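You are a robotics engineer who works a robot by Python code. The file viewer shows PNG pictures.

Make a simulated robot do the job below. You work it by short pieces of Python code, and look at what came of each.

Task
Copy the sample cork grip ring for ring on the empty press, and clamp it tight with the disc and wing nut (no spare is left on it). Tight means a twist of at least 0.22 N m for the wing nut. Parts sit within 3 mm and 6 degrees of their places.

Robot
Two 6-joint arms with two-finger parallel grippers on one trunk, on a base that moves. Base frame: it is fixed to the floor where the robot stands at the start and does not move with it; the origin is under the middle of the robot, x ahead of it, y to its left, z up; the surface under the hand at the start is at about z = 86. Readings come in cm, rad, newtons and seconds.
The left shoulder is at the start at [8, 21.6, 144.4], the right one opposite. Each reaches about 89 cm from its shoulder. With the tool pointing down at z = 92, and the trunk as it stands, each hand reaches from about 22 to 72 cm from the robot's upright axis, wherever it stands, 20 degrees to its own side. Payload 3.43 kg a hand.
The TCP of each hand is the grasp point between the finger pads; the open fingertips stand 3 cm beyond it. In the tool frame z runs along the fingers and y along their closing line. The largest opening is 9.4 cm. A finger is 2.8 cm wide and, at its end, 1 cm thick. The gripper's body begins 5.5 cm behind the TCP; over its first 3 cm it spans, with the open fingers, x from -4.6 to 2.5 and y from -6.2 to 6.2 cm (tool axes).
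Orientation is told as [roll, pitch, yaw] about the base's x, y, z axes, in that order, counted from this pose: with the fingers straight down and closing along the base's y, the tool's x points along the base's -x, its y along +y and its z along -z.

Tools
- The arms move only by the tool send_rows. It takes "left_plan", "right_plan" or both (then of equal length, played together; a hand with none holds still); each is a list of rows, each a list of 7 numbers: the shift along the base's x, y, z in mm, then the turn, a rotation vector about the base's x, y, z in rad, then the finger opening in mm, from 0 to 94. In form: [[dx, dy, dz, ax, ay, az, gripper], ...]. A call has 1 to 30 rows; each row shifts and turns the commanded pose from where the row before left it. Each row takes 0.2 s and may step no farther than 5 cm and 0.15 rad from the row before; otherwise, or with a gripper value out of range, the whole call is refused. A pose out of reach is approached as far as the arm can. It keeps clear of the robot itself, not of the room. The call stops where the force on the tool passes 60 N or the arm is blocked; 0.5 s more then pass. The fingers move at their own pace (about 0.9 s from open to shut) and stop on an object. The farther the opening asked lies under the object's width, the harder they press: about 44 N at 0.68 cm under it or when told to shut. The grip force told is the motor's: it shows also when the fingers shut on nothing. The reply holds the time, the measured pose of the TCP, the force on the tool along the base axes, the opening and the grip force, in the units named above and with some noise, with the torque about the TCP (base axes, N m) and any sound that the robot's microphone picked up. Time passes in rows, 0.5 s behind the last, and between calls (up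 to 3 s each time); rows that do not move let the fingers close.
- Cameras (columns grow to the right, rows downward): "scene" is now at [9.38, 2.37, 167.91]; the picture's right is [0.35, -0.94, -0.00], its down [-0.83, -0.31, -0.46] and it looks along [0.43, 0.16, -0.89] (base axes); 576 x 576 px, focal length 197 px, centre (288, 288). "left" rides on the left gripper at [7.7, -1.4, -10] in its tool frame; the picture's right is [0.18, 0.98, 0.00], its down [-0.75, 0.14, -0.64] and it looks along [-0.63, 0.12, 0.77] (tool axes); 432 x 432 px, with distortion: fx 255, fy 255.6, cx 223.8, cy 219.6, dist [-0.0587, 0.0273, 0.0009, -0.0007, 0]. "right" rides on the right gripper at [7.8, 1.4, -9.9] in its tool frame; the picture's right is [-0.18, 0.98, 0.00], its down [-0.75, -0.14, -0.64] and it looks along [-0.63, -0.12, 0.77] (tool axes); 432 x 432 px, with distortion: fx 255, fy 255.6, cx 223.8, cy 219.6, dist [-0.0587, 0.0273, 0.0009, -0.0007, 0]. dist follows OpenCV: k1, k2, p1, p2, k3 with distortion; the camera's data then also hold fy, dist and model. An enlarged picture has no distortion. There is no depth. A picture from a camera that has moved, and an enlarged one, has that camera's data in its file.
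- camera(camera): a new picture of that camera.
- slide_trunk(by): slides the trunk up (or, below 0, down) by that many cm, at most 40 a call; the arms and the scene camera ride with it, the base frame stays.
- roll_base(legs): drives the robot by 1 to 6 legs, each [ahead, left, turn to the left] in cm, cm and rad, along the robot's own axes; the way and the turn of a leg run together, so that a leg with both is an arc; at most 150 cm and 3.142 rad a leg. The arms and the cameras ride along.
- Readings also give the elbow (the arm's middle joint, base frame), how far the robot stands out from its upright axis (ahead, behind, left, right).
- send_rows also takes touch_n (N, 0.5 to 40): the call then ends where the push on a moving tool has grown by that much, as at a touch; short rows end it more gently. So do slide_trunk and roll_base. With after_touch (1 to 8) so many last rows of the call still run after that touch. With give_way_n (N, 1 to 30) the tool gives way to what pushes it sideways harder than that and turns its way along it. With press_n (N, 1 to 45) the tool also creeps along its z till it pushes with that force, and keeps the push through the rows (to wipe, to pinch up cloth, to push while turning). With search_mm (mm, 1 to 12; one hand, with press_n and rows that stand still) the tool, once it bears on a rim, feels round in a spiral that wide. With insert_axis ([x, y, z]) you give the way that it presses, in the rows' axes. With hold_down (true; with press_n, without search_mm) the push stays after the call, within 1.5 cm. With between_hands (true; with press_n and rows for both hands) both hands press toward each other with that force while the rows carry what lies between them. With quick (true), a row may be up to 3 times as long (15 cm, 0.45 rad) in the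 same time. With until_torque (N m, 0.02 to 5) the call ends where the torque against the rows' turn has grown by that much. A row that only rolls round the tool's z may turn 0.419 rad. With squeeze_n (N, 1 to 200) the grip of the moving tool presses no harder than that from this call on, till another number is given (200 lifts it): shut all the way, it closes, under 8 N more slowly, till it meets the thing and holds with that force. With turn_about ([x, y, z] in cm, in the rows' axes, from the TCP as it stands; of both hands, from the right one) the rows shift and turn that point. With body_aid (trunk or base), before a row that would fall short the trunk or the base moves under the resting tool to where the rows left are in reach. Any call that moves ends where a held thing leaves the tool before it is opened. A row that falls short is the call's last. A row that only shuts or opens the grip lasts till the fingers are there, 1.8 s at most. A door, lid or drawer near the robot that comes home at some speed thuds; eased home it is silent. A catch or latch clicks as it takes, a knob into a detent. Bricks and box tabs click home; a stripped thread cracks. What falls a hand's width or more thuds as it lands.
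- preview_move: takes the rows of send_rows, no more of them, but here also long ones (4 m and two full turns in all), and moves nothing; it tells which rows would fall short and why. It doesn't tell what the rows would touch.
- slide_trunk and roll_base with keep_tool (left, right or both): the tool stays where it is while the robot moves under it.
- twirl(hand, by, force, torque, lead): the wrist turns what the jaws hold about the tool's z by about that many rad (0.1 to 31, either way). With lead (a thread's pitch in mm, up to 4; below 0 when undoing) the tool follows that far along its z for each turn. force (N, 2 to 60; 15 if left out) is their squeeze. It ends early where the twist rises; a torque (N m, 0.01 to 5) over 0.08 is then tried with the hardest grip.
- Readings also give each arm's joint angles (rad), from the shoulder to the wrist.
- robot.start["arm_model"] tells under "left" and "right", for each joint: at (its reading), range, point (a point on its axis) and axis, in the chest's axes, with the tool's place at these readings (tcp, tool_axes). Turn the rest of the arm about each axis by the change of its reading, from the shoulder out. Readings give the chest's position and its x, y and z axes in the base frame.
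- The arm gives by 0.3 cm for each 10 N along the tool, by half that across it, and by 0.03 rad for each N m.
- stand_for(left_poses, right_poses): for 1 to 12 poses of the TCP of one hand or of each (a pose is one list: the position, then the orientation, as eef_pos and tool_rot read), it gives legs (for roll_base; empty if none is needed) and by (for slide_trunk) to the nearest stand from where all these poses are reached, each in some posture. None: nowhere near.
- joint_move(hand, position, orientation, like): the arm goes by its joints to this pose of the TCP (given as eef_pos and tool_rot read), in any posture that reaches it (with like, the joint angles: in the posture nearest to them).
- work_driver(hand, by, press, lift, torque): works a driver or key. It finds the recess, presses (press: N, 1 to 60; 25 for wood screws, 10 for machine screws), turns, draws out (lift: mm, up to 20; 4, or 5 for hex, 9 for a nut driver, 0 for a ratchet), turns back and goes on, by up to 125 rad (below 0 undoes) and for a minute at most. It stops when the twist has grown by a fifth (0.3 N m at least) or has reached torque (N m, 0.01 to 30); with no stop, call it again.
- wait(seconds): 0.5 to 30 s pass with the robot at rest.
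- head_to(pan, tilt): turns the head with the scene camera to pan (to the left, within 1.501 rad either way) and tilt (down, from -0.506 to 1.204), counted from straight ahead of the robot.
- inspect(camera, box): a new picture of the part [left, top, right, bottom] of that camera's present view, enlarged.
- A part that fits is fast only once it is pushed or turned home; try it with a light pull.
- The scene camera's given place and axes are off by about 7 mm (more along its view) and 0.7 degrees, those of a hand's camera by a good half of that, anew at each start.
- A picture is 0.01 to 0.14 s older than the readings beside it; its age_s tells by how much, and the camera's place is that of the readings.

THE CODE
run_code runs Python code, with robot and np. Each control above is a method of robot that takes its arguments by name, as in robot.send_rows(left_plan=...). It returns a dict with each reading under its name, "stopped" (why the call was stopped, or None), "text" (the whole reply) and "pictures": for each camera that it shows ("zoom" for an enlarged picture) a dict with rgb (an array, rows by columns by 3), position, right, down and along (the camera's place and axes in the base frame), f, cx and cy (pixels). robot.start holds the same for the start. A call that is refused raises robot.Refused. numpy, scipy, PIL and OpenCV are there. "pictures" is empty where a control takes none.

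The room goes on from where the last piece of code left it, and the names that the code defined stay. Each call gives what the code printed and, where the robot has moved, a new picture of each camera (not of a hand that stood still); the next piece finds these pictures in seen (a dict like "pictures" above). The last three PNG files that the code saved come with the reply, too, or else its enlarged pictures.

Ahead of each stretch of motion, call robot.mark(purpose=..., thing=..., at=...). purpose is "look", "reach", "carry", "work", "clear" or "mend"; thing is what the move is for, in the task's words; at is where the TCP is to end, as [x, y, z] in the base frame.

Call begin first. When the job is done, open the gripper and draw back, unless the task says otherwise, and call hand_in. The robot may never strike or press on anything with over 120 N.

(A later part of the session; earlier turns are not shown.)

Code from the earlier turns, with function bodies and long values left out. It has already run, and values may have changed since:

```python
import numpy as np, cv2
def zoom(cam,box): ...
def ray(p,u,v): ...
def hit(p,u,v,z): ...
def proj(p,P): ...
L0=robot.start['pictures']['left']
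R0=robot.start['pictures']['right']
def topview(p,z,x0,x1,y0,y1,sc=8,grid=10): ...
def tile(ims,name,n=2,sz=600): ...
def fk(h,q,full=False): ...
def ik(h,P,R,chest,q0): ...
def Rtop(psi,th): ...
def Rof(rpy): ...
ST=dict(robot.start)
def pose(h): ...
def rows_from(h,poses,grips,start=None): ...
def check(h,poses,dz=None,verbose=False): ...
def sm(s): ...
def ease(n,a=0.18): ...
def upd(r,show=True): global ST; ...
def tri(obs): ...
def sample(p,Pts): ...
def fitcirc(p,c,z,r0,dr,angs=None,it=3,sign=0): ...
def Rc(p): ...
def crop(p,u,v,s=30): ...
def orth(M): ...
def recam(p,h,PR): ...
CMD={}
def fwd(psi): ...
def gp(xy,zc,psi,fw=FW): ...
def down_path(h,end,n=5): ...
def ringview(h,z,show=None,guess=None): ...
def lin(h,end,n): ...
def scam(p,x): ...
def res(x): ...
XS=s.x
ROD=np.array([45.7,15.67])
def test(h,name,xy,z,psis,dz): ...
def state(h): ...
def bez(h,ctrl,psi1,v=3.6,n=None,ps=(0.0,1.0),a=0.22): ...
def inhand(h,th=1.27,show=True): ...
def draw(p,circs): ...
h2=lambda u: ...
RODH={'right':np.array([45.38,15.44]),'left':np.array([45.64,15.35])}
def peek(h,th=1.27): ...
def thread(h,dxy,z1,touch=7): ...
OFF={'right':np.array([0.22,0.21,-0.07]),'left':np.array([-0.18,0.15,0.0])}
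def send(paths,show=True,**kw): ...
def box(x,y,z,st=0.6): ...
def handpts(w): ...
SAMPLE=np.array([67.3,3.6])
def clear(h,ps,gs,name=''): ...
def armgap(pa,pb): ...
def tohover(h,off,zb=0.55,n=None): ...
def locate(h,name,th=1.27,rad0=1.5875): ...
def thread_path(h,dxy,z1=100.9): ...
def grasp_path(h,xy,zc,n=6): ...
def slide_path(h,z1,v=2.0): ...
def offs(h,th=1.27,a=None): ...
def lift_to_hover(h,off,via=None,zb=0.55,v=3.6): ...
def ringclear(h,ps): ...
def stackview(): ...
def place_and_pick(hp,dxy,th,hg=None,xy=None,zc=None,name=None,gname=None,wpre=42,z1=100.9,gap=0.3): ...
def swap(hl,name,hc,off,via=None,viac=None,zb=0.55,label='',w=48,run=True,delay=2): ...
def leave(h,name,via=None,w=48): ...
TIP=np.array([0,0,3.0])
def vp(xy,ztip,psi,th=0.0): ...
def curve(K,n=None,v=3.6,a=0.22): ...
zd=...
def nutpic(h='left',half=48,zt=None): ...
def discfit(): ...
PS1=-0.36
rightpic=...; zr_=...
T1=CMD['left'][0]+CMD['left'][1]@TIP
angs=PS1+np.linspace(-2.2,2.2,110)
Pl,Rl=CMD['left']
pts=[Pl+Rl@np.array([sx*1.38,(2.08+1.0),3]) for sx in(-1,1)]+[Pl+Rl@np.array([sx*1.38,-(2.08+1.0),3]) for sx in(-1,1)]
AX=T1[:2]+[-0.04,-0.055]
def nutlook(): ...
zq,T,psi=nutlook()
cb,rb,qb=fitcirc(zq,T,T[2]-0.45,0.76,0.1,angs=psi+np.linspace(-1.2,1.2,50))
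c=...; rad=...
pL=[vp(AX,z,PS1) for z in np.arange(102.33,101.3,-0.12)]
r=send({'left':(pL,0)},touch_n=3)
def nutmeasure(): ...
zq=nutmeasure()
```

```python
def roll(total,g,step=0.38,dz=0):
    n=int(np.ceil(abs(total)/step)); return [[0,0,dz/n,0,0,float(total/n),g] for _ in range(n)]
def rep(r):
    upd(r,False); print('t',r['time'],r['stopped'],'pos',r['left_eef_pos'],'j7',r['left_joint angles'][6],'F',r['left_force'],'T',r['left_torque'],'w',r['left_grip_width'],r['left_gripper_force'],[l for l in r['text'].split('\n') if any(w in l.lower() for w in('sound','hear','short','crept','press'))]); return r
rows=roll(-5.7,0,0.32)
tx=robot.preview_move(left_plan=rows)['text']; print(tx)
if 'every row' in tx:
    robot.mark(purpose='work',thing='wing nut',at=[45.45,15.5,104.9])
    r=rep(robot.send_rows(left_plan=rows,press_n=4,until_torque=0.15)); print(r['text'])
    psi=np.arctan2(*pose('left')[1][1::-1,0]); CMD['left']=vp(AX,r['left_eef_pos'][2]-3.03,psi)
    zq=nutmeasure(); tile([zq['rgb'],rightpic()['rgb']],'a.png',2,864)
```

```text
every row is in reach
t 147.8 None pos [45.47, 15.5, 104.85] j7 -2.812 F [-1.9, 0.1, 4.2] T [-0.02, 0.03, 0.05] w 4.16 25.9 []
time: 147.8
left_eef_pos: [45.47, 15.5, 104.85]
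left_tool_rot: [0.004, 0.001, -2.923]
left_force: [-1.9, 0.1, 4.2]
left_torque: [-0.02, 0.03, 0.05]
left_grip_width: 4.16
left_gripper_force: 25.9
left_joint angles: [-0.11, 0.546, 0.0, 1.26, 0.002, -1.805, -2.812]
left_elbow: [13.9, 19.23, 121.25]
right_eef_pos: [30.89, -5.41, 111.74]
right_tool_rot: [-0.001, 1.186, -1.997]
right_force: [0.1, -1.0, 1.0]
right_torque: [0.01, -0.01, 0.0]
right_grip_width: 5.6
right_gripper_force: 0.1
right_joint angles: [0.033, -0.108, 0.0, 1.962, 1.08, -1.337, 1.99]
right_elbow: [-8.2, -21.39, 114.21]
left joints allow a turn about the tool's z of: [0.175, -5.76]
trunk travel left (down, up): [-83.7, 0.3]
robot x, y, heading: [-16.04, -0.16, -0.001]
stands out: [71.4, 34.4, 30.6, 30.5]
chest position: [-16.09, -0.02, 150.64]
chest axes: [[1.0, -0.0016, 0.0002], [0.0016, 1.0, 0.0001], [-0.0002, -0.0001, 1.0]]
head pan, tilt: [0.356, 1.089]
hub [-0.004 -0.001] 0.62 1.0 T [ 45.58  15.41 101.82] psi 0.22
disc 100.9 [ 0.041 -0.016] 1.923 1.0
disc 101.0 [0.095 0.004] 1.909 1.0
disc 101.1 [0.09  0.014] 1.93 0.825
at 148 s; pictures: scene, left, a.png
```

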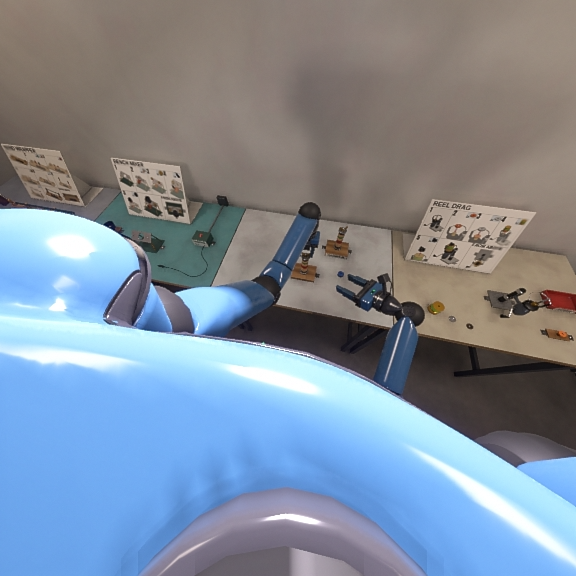

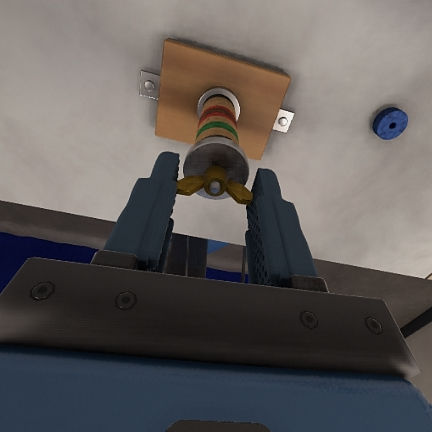

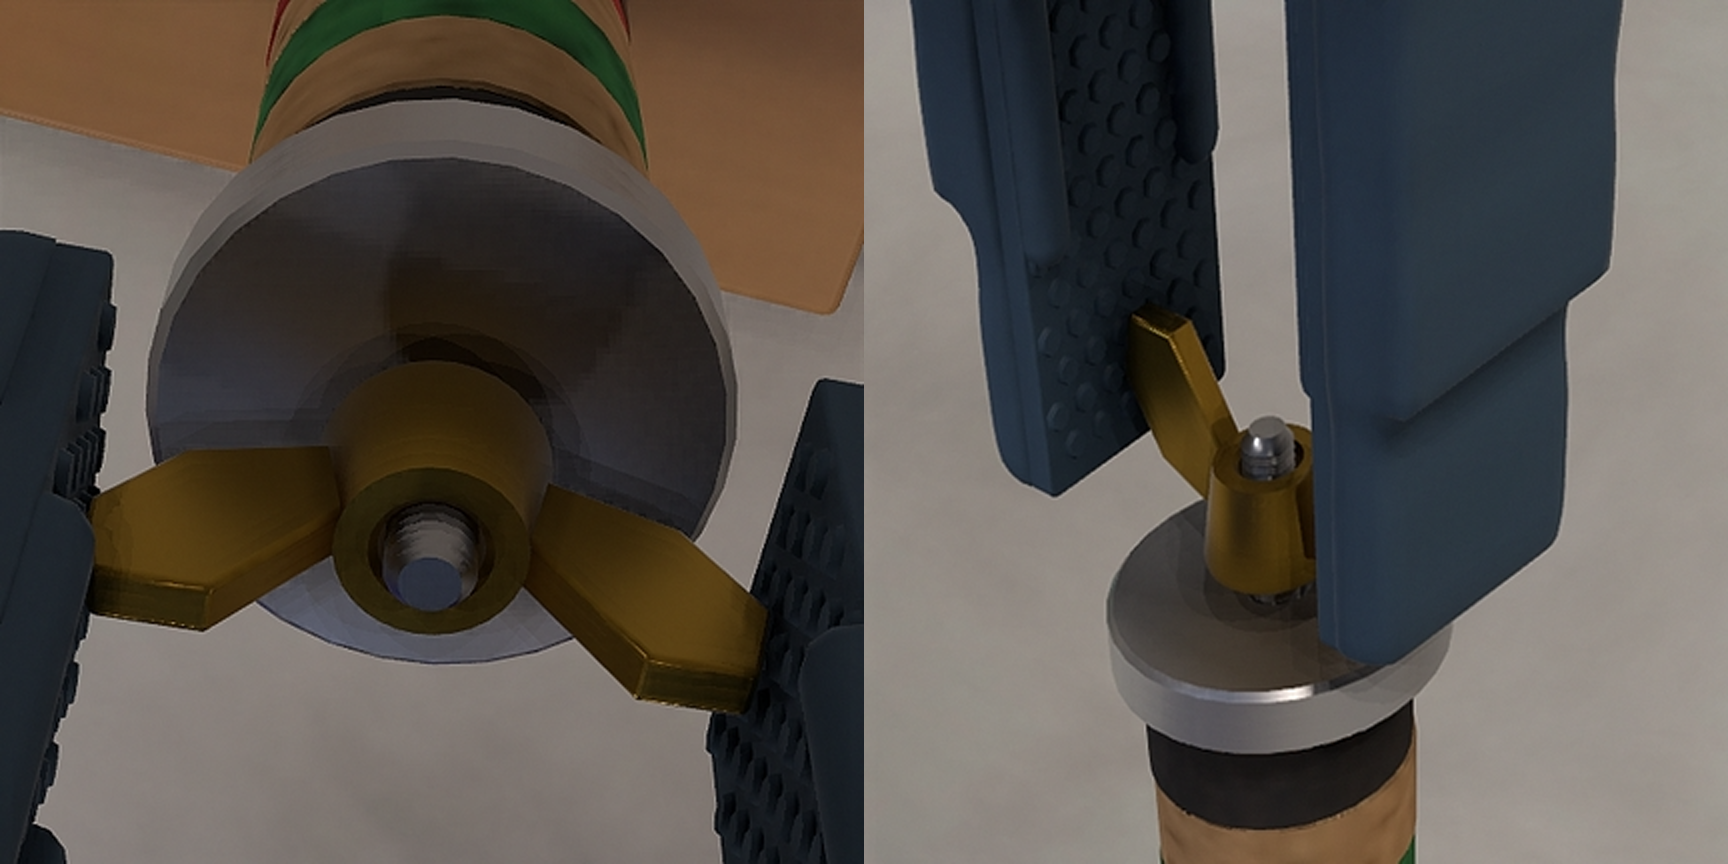

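```python
def stroke(back=np.pi,fw=np.pi,tq=0.1,step=0.393):
    r=robot.send_rows(left_plan=[[0,0,0,0,0,0,53]]+roll(back,53,0.4)+[[0,0,0,0,0,0,53],[0,0,0,0,0,0,0]]); rep(r)
    if r['stopped'] or not 3.9<r['left_grip_width']<4.4: return r,False
    try: r=robot.send_rows(left_plan=roll(-fw,0,step,dz=-fw/2/np.pi*1.0),until_torque=tq)
    except robot.Refused as e:
        print('refused',e); r=robot.send_rows(left_plan=roll(-fw,0,step),until_torque=tq,press_n=3)
    rep(r); return r,not r['stopped']
def gapview():
    psi=np.arctan2(*pose('left')[1][1::-1,0]); CMD['left']=vp(AX,ST['left_eef_pos'][2]-3.03,psi)
    zq=nutmeasure(); tile([zq['rgb'],rightpic()['rgb']],'a.png',2,864)
robot.mark(purpose='work',thing='wing nut',at=[45.45,15.5,104.7])
for i in range(2):
    r,ok=stroke()
    if not ok: break
gapview()
```

```text
t 152.1 None pos [45.51, 15.55, 104.64] j7 0.335 F [-1.4, -0.5, 0.7] T [0.02, 0.01, -0.02] w 4.14 22.8 []
t 154.3 None pos [45.56, 15.57, 104.59] j7 -2.81 F [-0.5, 0.0, 2.8] T [-0.06, 0.0, 0.04] w 4.14 23.0 []
t 157.8 None pos [45.51, 15.6, 104.52] j7 0.333 F [-2.0, -0.3, 0.5] T [0.0, -0.01, 0.02] w 4.14 23.5 []
t 159.8 None pos [45.44, 15.46, 104.44] j7 -2.812 F [-2.5, -1.2, 0.2] T [0.0, 0.04, 0.01] w 4.14 23.4 []
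hub [-0.094 -0.039] 0.632 0.98 T [ 45.58  15.41 101.41] psi 0.22
disc 100.9 [-0.042 -0.014] 2.022 0.625
disc 101.0 [-0.167 -0.059] 2.106 0.4625
disc 101.1 [-0.112 -0.033] 2.082 0.5875
at 160 s; pictures: scene, left, a.png
```

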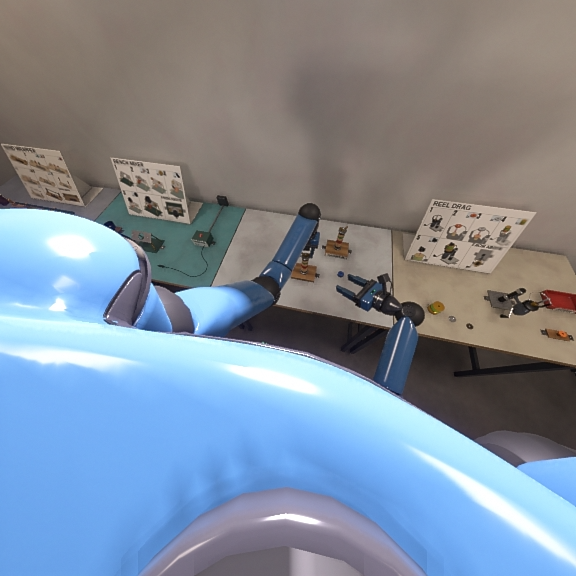

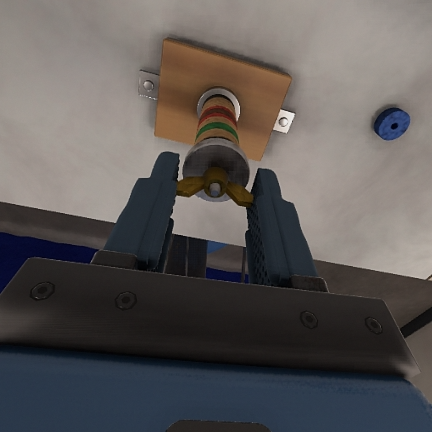

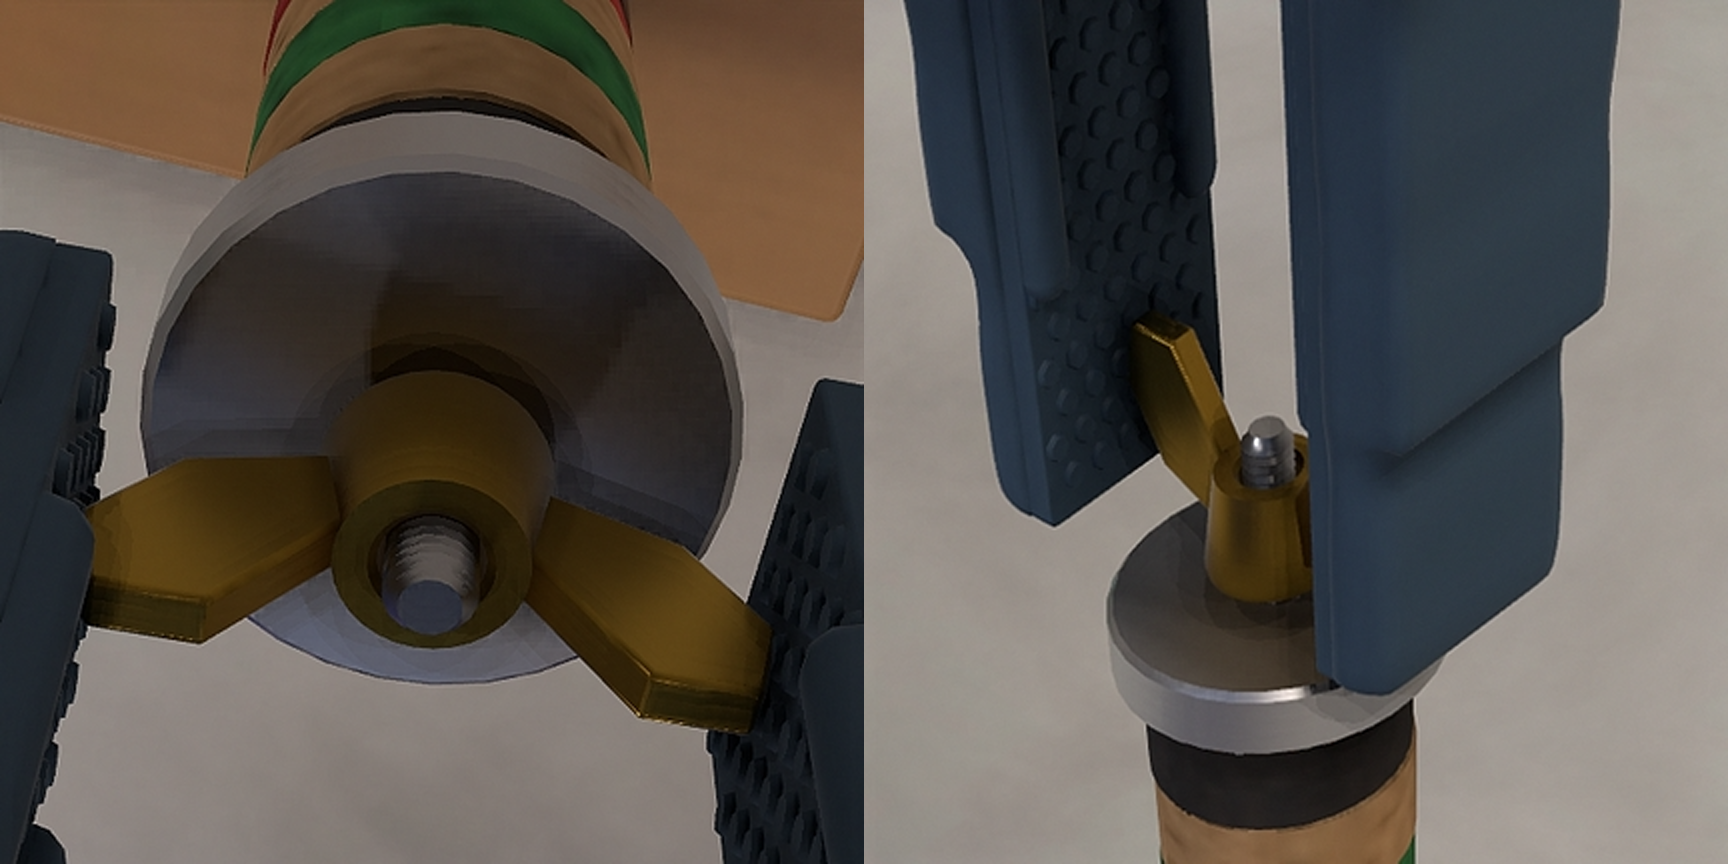

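```python
def stroke(back=np.pi,fw=np.pi,tq=0.1,step=0.393,up=0.3):
    r=robot.send_rows(left_plan=[[0,0,0,0,0,0,53]]+roll(back,53,0.4,dz=up)+[[0,0,0,0,0,0,53],[0,0,0,0,0,0,0]]); rep(r)
    if r['stopped'] or not 3.9<r['left_grip_width']<4.4: return r,False
    r=robot.send_rows(left_plan=roll(-fw,0,step,dz=-fw/2/np.pi*1.0),until_torque=tq)
    rep(r); return r,not r['stopped']
robot.mark(purpose='work',thing='wing nut',at=[45.45,15.5,104.4])
for i in range(3):
    r,ok=stroke()
    if not ok: break
gapview()
```

```text
t 163.4 None pos [45.54, 15.58, 104.56] j7 0.337 F [0.9, 0.5, 0.9] T [0.03, 0.03, 0.02] w 4.14 23.2 []
t 165.4 None pos [45.39, 15.51, 104.43] j7 -2.812 F [-3.2, -0.4, 0.3] T [-0.01, 0.06, 0.02] w 4.14 23.2 []
t 169.0 None pos [45.48, 15.5, 104.44] j7 0.335 F [0.4, -1.0, 0.1] T [-0.03, 0.02, 0.0] w 4.14 23.0 []
t 171.2 None pos [45.4, 15.5, 104.33] j7 -2.812 F [-3.7, -2.0, 0.9] T [0.0, 0.02, -0.01] w 4.14 22.8 []
t 175.0 None pos [45.56, 15.74, 104.26] j7 0.333 F [1.5, 0.4, 1.5] T [0.05, -0.02, 0.0] w 4.14 23.1 []
t 177.0 None pos [45.38, 15.55, 104.3] j7 -2.808 F [-2.2, -0.9, 1.6] T [-0.05, 0.03, 0.04] w 4.14 23.7 []
hub [-0.078 -0.044] 0.636 0.97 T [ 45.58  15.41 101.27] psi 0.22
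disc 100.9 [0.128 0.075] 1.875 0.7375
disc 101.0 [-0.088 -0.002] 1.994 0.625
disc 101.1 [0.008 0.038] 1.951 0.6875
at 177 s; pictures: scene, a.png
```

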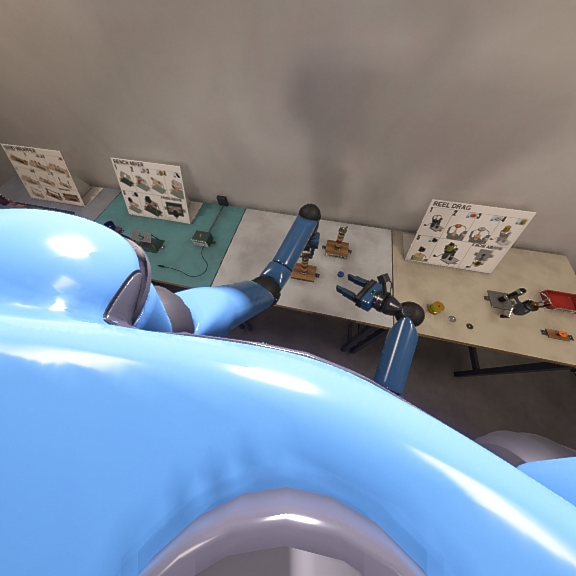

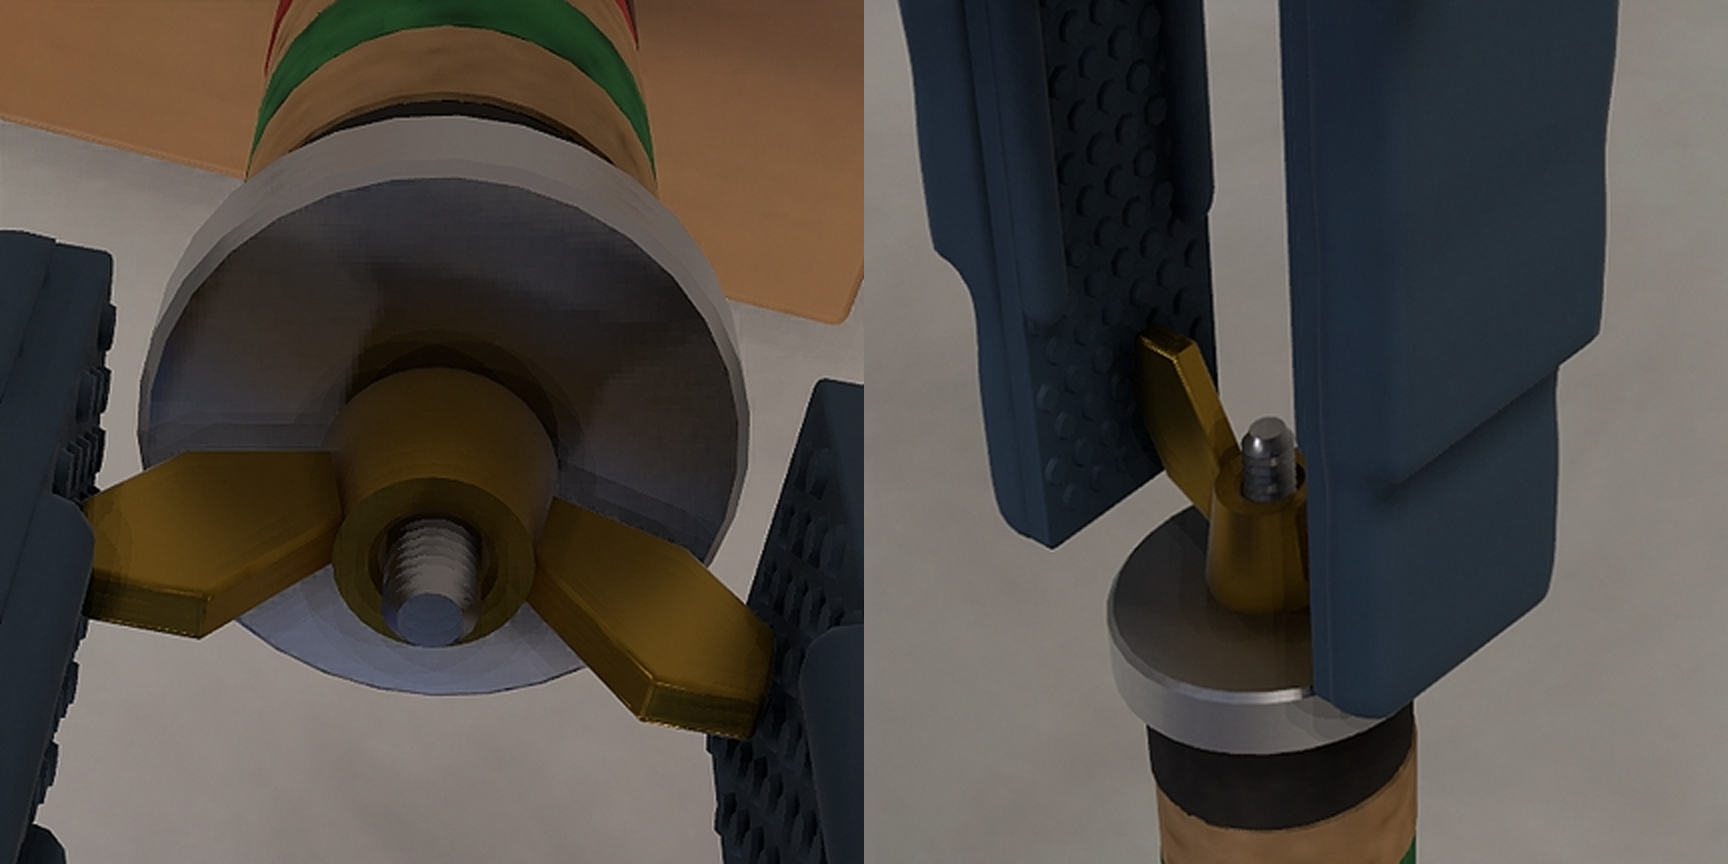

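```python
robot.mark(purpose='work',thing='wing nut',at=[45.45,15.5,104.4])
for i in range(2):
    r,ok=stroke(step=0.125,tq=0.1,up=1.5 if i==0 else 0.3)
    if not ok: break
gapview()
```

```text
t 180.7 None pos [45.57, 15.57, 104.4] j7 0.33 F [-1.3, 0.0, 0.7] T [-0.05, 0.0, 0.03] w 4.14 22.9 []
t 186.3 None pos [45.33, 15.41, 104.45] j7 -2.808 F [-3.8, -1.1, 1.6] T [-0.01, 0.01, 0.02] w 4.14 23.1 []
t 190.1 None pos [45.54, 15.62, 104.37] j7 0.332 F [-1.3, 0.0, 1.1] T [0.01, 0.01, 0.02] w 4.14 23.5 []
t 195.8 None pos [45.38, 15.45, 104.21] j7 -2.812 F [-3.2, -1.9, 0.4] T [0.0, 0.02, 0.0] w 4.14 23.1 []
hub [-0.034 -0.022] 0.63 0.89 T [ 45.58  15.41 101.18] psi 0.22
disc 100.9 [-0.208 -0.055] 2.138 0.6
disc 101.0 [-0.1   -0.032] 2.06 0.625
disc 101.1 [-0.216 -0.013] 2.104 0.575
at 196 s; pictures: scene, a.png
```

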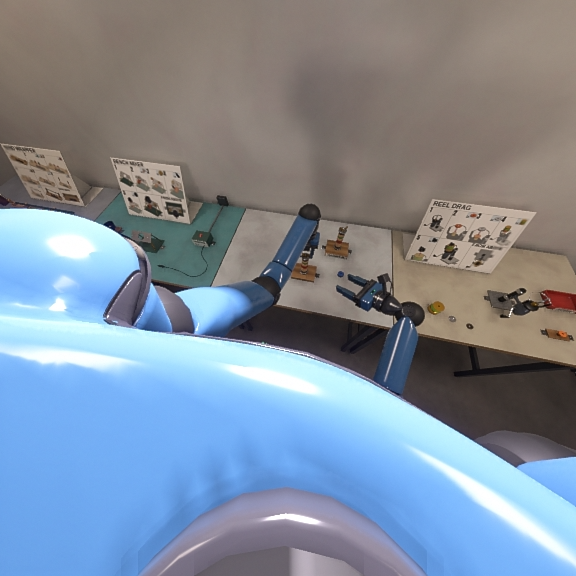

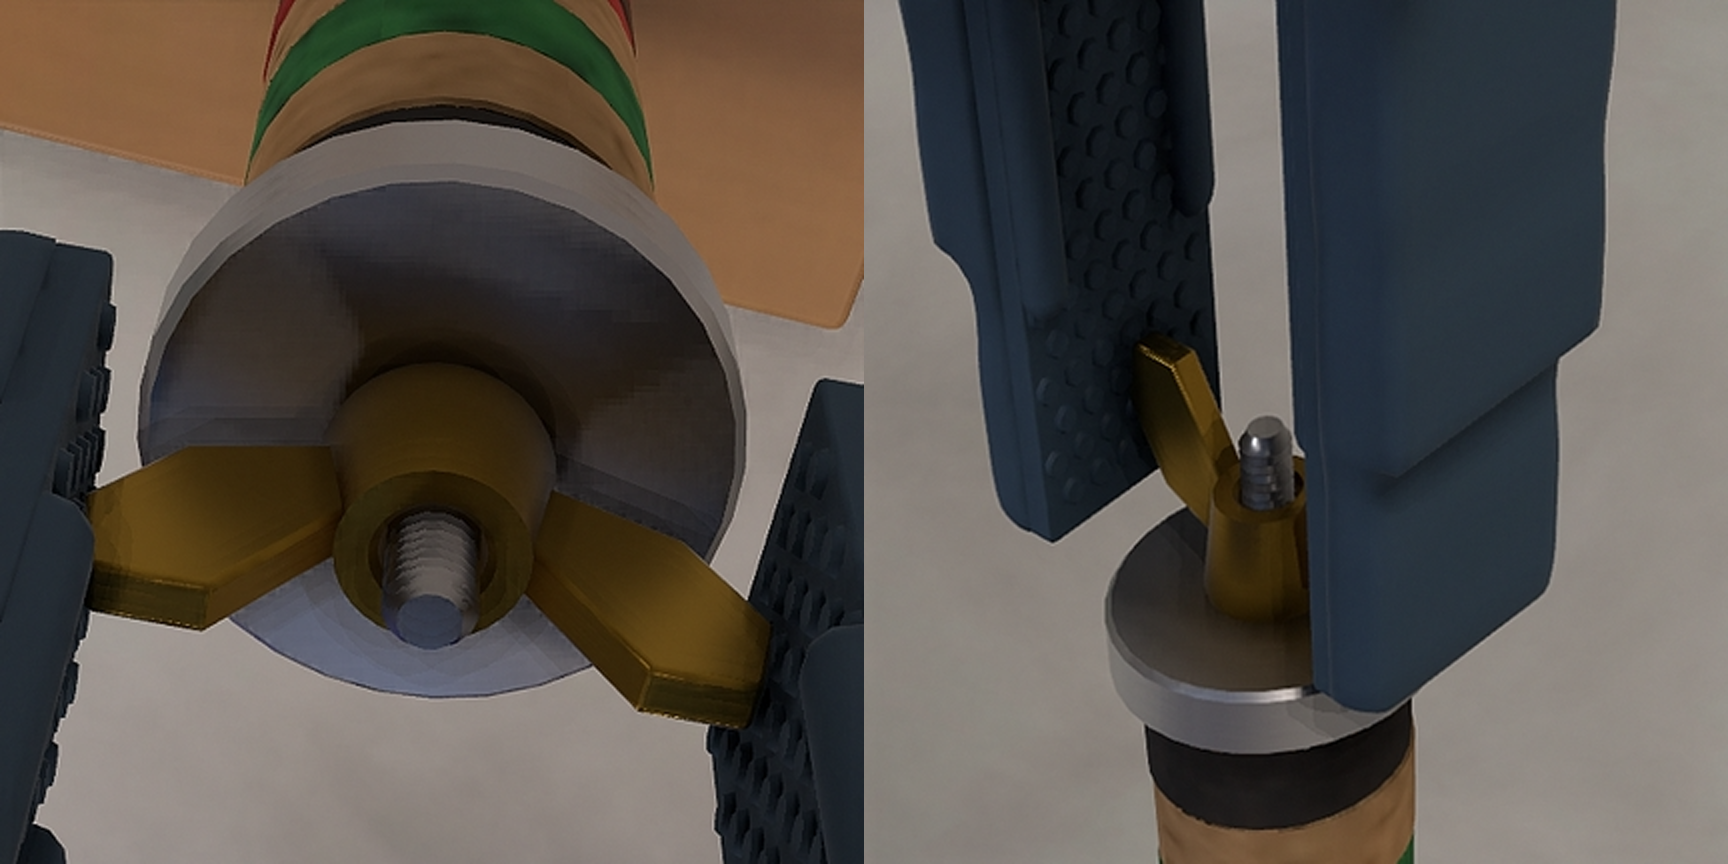

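```python
robot.mark(purpose='work',thing='wing nut',at=[45.45,15.5,104.3])
r,ok=stroke(step=0.125,tq=0.1,up=0.8)
gapview()
```

```text
t 199.4 None pos [45.38, 15.5, 104.46] j7 0.335 F [2.6, 1.6, 1.0] T [0.0, -0.04, -0.01] w 4.14 23.3 []
t 202.8 stopped in row 15 (left hand): the torque grew by the amount asked; the commanded pose is now the measured one pos [45.39, 15.5, 104.47] j7 -1.269 F [-0.2, 1.2, 1.0] T [0.02, 0.04, -0.31] w 4.14 23.1 []
hub [ 0.005 -0.02 ] 0.624 0.92 T [ 45.58  15.41 101.44] psi 1.76
disc 100.9 [ 0.039 -0.027] 1.922 1.0
disc 101.0 [0.021 0.029] 1.908 1.0
disc 101.1 [0.002 0.086] 1.893 1.0
at 203 s; pictures: scene, left, a.png
```

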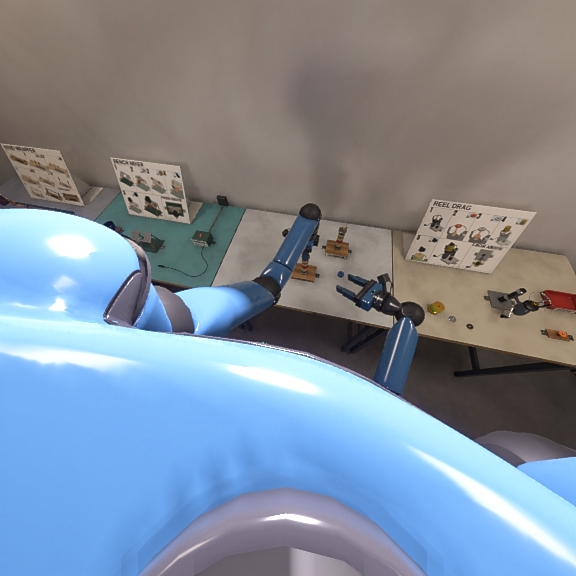

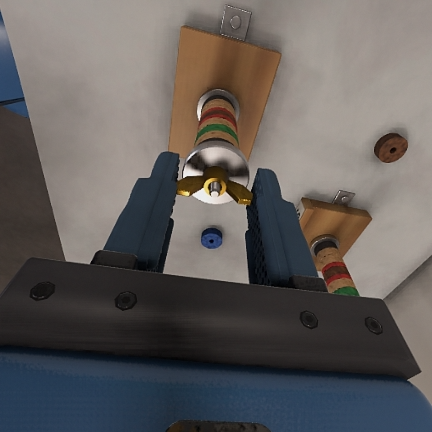

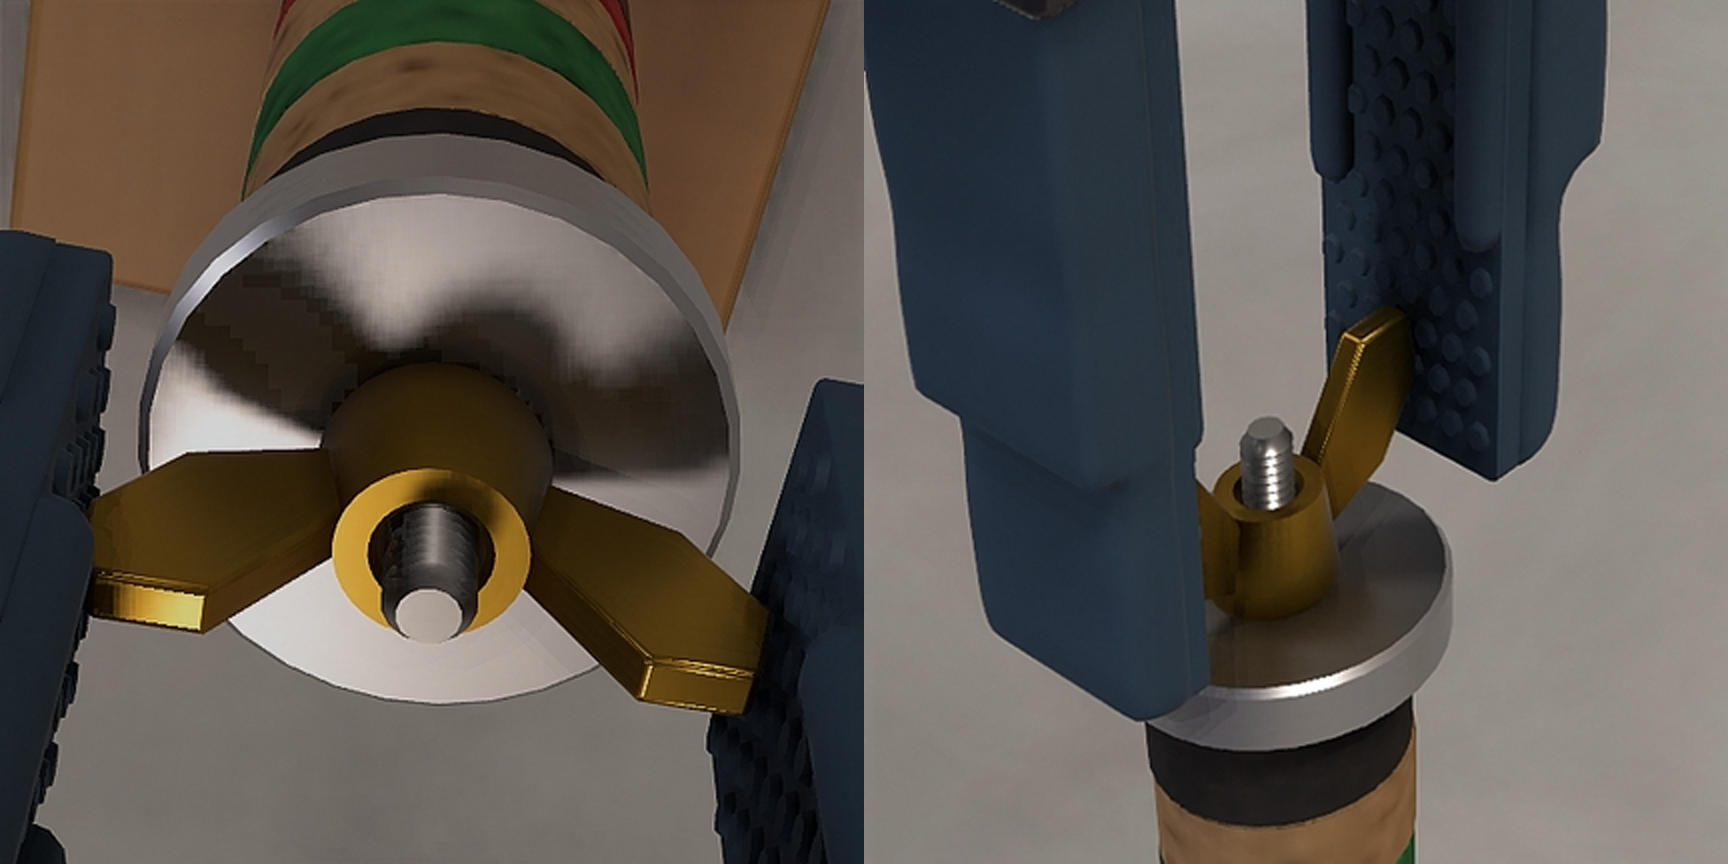

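```python
print(r['text'])
ref=rightpic()
robot.mark(purpose='work',thing='wing nut',at=[45.45,15.5,104.45])
for i in range(8):
    r=rep(robot.send_rows(left_plan=[[0,0,0,0,0,-0.006,0]]*2))
    print('   yaw',r['left_tool_rot'][2])
    if r['left_torque'][2]>0.29 or r['stopped']: break
now=rightpic(); tile([ref['rgb'],now['rgb']],'a.png',2,864)
```

```text
time: 202.8
left_eef_pos: [45.39, 15.5, 104.47]
left_tool_rot: [0.006, 0.006, -1.382]
left_force: [-0.2, 1.2, 1.0]
left_torque: [0.02, 0.04, -0.31]
left_grip_width: 4.14
left_gripper_force: 23.1
left_joint angles: [-0.113, 0.545, 0.0, 1.253, -0.007, -1.794, -1.269]
left_elbow: [13.63, 19.0, 121.68]
right_eef_pos: [31.05, -5.27, 111.85]
right_tool_rot: [0.002, 1.185, -1.996]
right_force: [0.4, 0.1, -0.5]
right_torque: [0.02, -0.01, -0.02]
right_grip_width: 5.6
right_gripper_force: 0.0
right_joint angles: [0.033, -0.108, 0.0, 1.962, 1.08, -1.337, 1.99]
right_elbow: [-8.19, -21.66, 114.24]
left joints allow a turn about the tool's z of: [1.745, -4.189]
trunk travel left (down, up): [-83.7, 0.3]
robot x, y, heading: [-16.04, -0.15, -0.001]
stands out: [66.6, 34.4, 30.6, 30.5]
chest position: [-15.94, 0.05, 150.54]
chest axes: [[1.0, -0.0014, -0.0001], [0.0014, 1.0, -0.0001], [0.0001, 0.0001, 1.0]]
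head pan, tilt: [0.356, 1.089]
stopped in row 15 (left hand): the torque grew by the amount asked; the commanded pose is now the measured one
t 203.3 None pos [45.39, 15.49, 104.47] j7 -1.267 F [-0.3, 1.2, 1.5] T [0.0, 0.18, -0.02] w 4.14 23.5 []
   yaw -1.379
t 203.7 None pos [45.39, 15.49, 104.47] j7 -1.267 F [-2.9, -1.2, -0.7] T [0.02, -0.17, 0.21] w 4.14 23.4 []
   yaw -1.381
t 204.3 None pos [45.4, 15.48, 104.47] j7 -1.283 F [-1.3, -1.1, 0.1] T [-0.02, 0.0, 0.3] w 4.14 23.4 []
   yaw -1.396
at 204 s; pictures: scene, a.png
```

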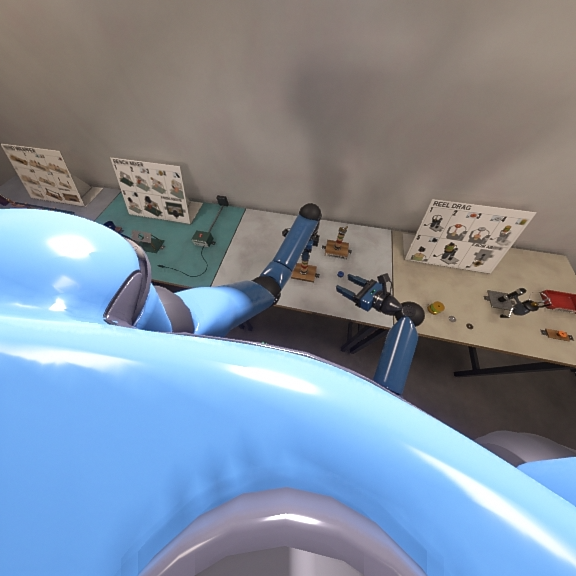

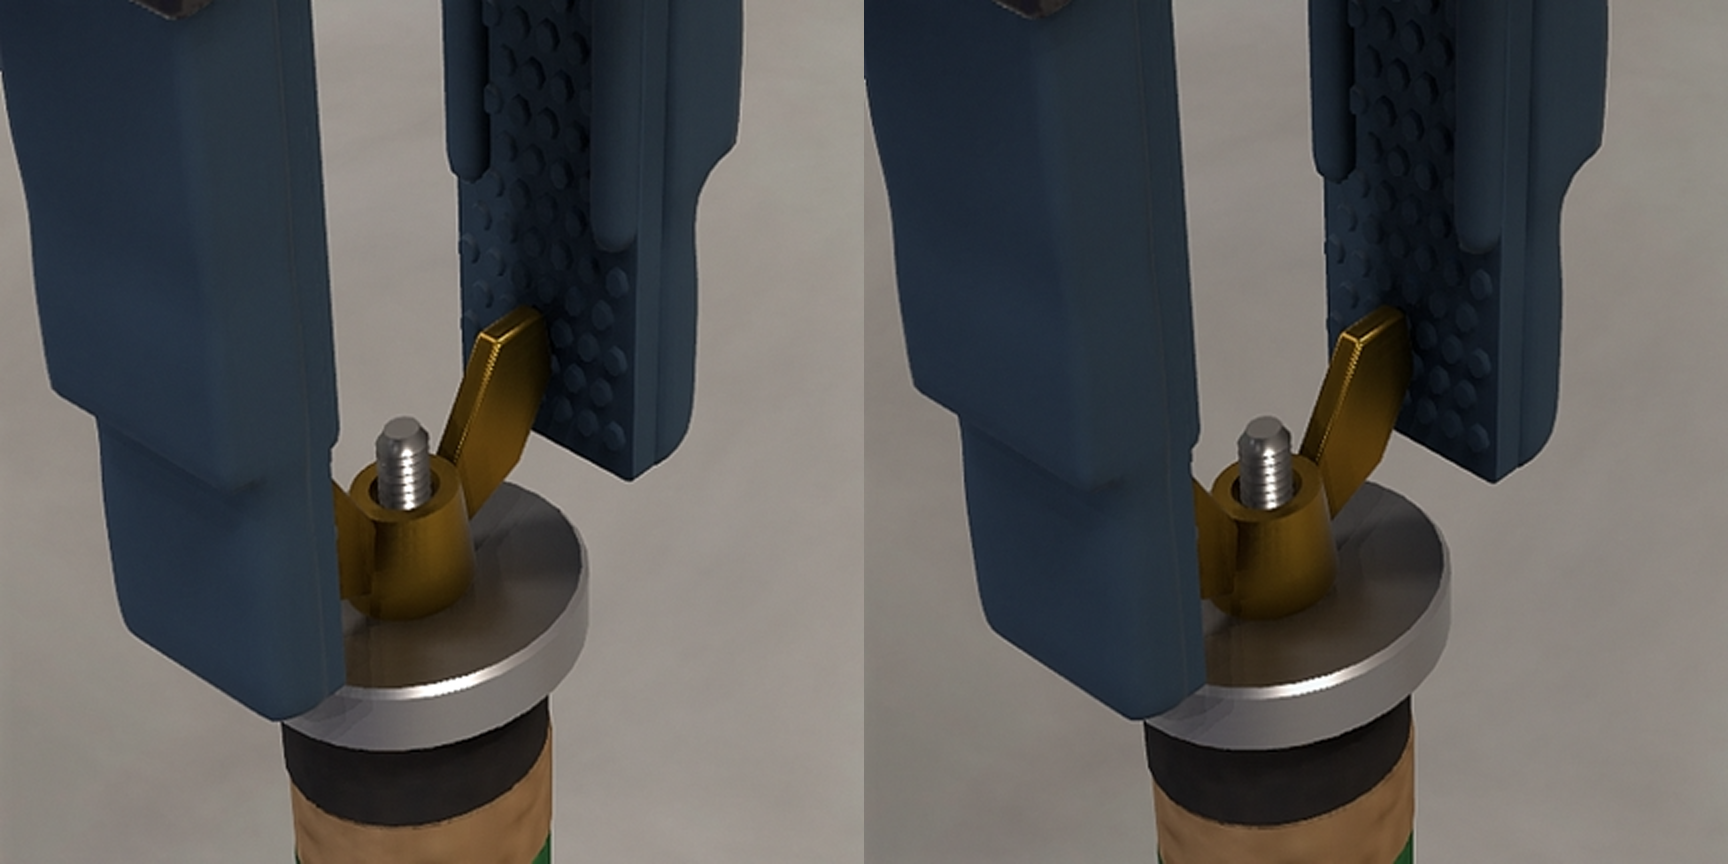

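```python
r=rep(robot.send_rows(left_plan=[[0,0,0,0,0,-0.008,0]]*3+[[0,0,0,0,0,0,0]]*2)); print(r['text'])
```

```text
t 205.4 None pos [45.4, 15.46, 104.47] j7 -1.307 F [-0.4, -1.3, -0.1] T [-0.02, 0.14, 0.2] w 4.14 23.1 []
time: 205.4
left_eef_pos: [45.4, 15.46, 104.47]
left_tool_rot: [0.002, 0.007, -1.422]
left_force: [-0.4, -1.3, -0.1]
left_mean force: [-0.64, -0.04, 0.89]
left_torque: [-0.02, 0.14, 0.2]
left_grip_width: 4.14
left_gripper_force: 23.1
left_joint angles: [-0.113, 0.545, 0.0, 1.251, -0.007, -1.794, -1.307]
left_elbow: [13.63, 19.0, 121.68]
right_eef_pos: [31.04, -5.3, 111.85]
right_tool_rot: [0.002, 1.187, -1.996]
right_force: [0.8, 0.1, 0.8]
right_mean force: [-0.11, 0.56, -0.13]
right_torque: [-0.02, 0.0, 0.01]
right_grip_width: 5.6
right_gripper_force: 0.1
right_joint angles: [0.033, -0.108, 0.0, 1.962, 1.08, -1.337, 1.99]
right_elbow: [-8.37, -21.54, 113.94]
left joints allow a turn about the tool's z of: [1.571, -4.189]
trunk travel left (down, up): [-83.7, 0.3]
robot x, y, heading: [-16.04, -0.16, -0.001]
stands out: [66.6, 34.4, 30.6, 30.5]
chest position: [-15.95, 0.02, 150.54]
chest axes: [[1.0, -0.0016, 0.0], [0.0016, 1.0, 0.0001], [0.0, -0.0001, 1.0]]
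head pan, tilt: [0.356, 1.089]
at 205 s; pictures: scene
```

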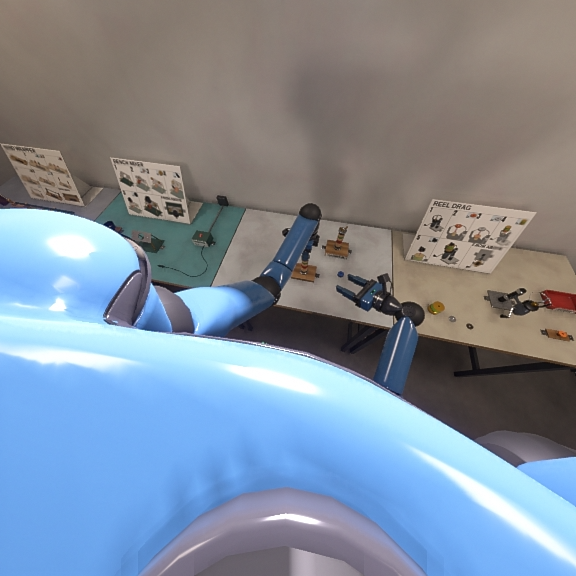

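```python
p1=rightpic(); hist=[]
for i in range(8):
    r=rep(robot.send_rows(left_plan=[[0,0,0,0,0,-0.01,0]]*3)); hist.append(r['left_torque'][2])
    if r['stopped'] or hist[-1]>0.45 or (len(hist)>1 and min(hist[-2:])>0.33): break
p2=rightpic(); tile([ref['rgb'],p1['rgb'],p2['rgb']],'a.png',3,640)
```

```text
t 206.2 None pos [45.4, 15.45, 104.47] j7 -1.335 F [-1.8, 0.5, 1.4] T [-0.02, 0.0, 0.28] w 4.14 23.1 []
t 206.9 None pos [45.4, 15.45, 104.47] j7 -1.363 F [-0.2, -1.1, 0.3] T [-0.03, -0.01, 0.27] w 4.13 22.3 []
t 207.8 None pos [45.55, 15.52, 104.51] j7 -1.4 F [-1.1, -0.8, 0.5] T [0.01, 0.1, 0.3] w 4.15 25.7 []
t 208.6 None pos [45.54, 15.53, 104.51] j7 -1.426 F [-1.1, -0.4, -0.5] T [0.02, -0.02, 0.25] w 4.14 25.3 []
t 209.4 None pos [45.53, 15.51, 104.5] j7 -1.454 F [-0.4, -0.8, 0.2] T [0.02, 0.01, 0.2] w 4.13 25.3 []
t 210.2 None pos [45.53, 15.55, 104.5] j7 -1.487 F [-0.4, -0.8, 2.3] T [-0.03, 0.04, 0.16] w 4.12 24.3 []
t 211.0 None pos [45.54, 15.56, 104.5] j7 -1.522 F [-2.0, -1.0, 0.2] T [0.02, -0.01, 0.13] w 4.1 24.3 []
t 211.7 None pos [45.48, 15.48, 104.31] j7 -1.552 F [-3.4, -0.9, 0.1] T [0.0, 0.06, 0.08] w 4.09 22.3 []
at 212 s; pictures: scene, left, a.png
```

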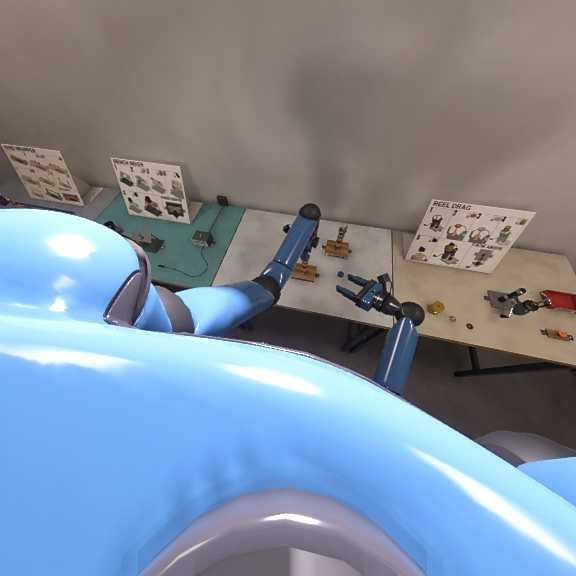

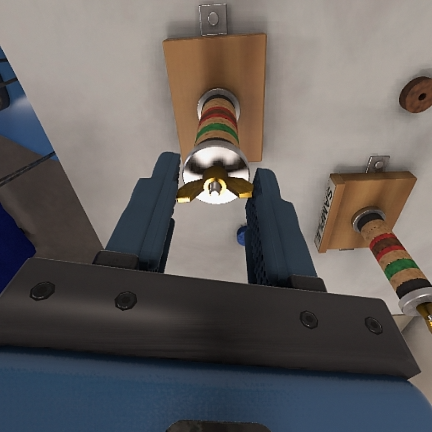

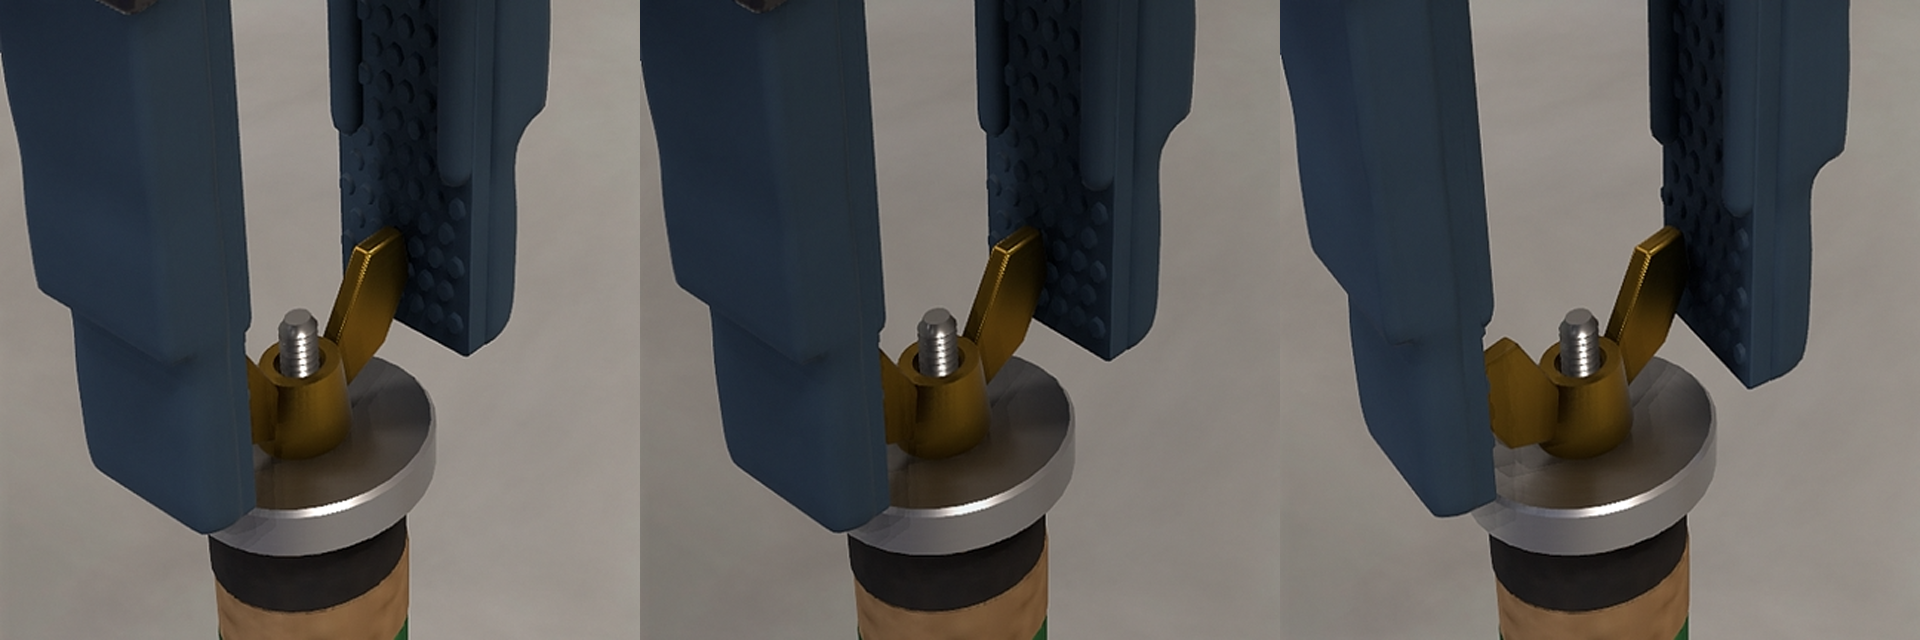

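```python
def wingx(p):
    I=p['rgb'].astype(float); m=(I[...,0]-I[...,2]>25)[150:185,225:290]; return np.argwhere(m).mean(0).round(2)
print(wingx(ref),wingx(p1),wingx(p2))
psi=np.arctan2(*pose('left')[1][1::-1,0]); T0=np.r_[AX,ST['left_eef_pos'][2]-3.0]; CMD['left']=vp(T0,T0[2],psi)
ss,pts=curve([T0,T0+[0,1,4.5],[46,32,105.3]],n=9)
pL=[CMD['left']]+[vp(p,p[2],psi) for p in pts]; gL=[58]+list(np.linspace(62,90,9))
check('left',pL)
tx=robot.preview_move(left_plan=rows_from('left',pL,gL,CMD['left']))['text']; print(tx)
if 'every row' in tx:
    robot.mark(purpose='clear',thing='wing nut',at=list(pL[-1][0]))
    r=send({'left':(pL,gL)})
    p3=rightpic(); print(wingx(p3))
    Rc_=recam(R0,'right',CMD['right']); ims=[]
    for xy in(RODH['right'],SAMPLE):
        u,v=proj(Rc_,[*xy,96]); u=min(int(u),432-60); ims.append(zoom('right',[u-60,int(v)-60,u+60,int(v)+60])['rgb'])
    tile(ims+[p3['rgb']],'a.png',3,640)
    S=scam(robot.camera(camera='scene')['pictures']['scene'],XS); ims=[]
    for xy in(ROD,SAMPLE):
        u,v=proj(S,[*xy,96]); ims.append(zoom('scene',[int(u)-18,int(v)-18,int(u)+18,int(v)+18])['rgb'])
    zf_=scam(zoom('scene',[215,175,395,355]),XS); tile(ims+[zf_['rgb']],'b.png',3,640)
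```

```text
[22.35 25.97] [21.89 22.59] [18.32 24.03]
left margin (np.float64(0.11), 'j6', 5) err 0.00 min elbow z 122 end q [ 0.19  0.61  0.    1.26  0.   -1.87 -1.85]
every row is in reach
t 214.6 stopped None []
   left C [ 45.89  30.82 105.3 ] m-c [0.06 0.08 0.13] [-0.002 -0.004 -0.005] F [0.4, 0.0, 1.8] w 8.94 0.0
[21.02 30.  ]
at 215 s; pictures: scene, left, a.png, b.png
```

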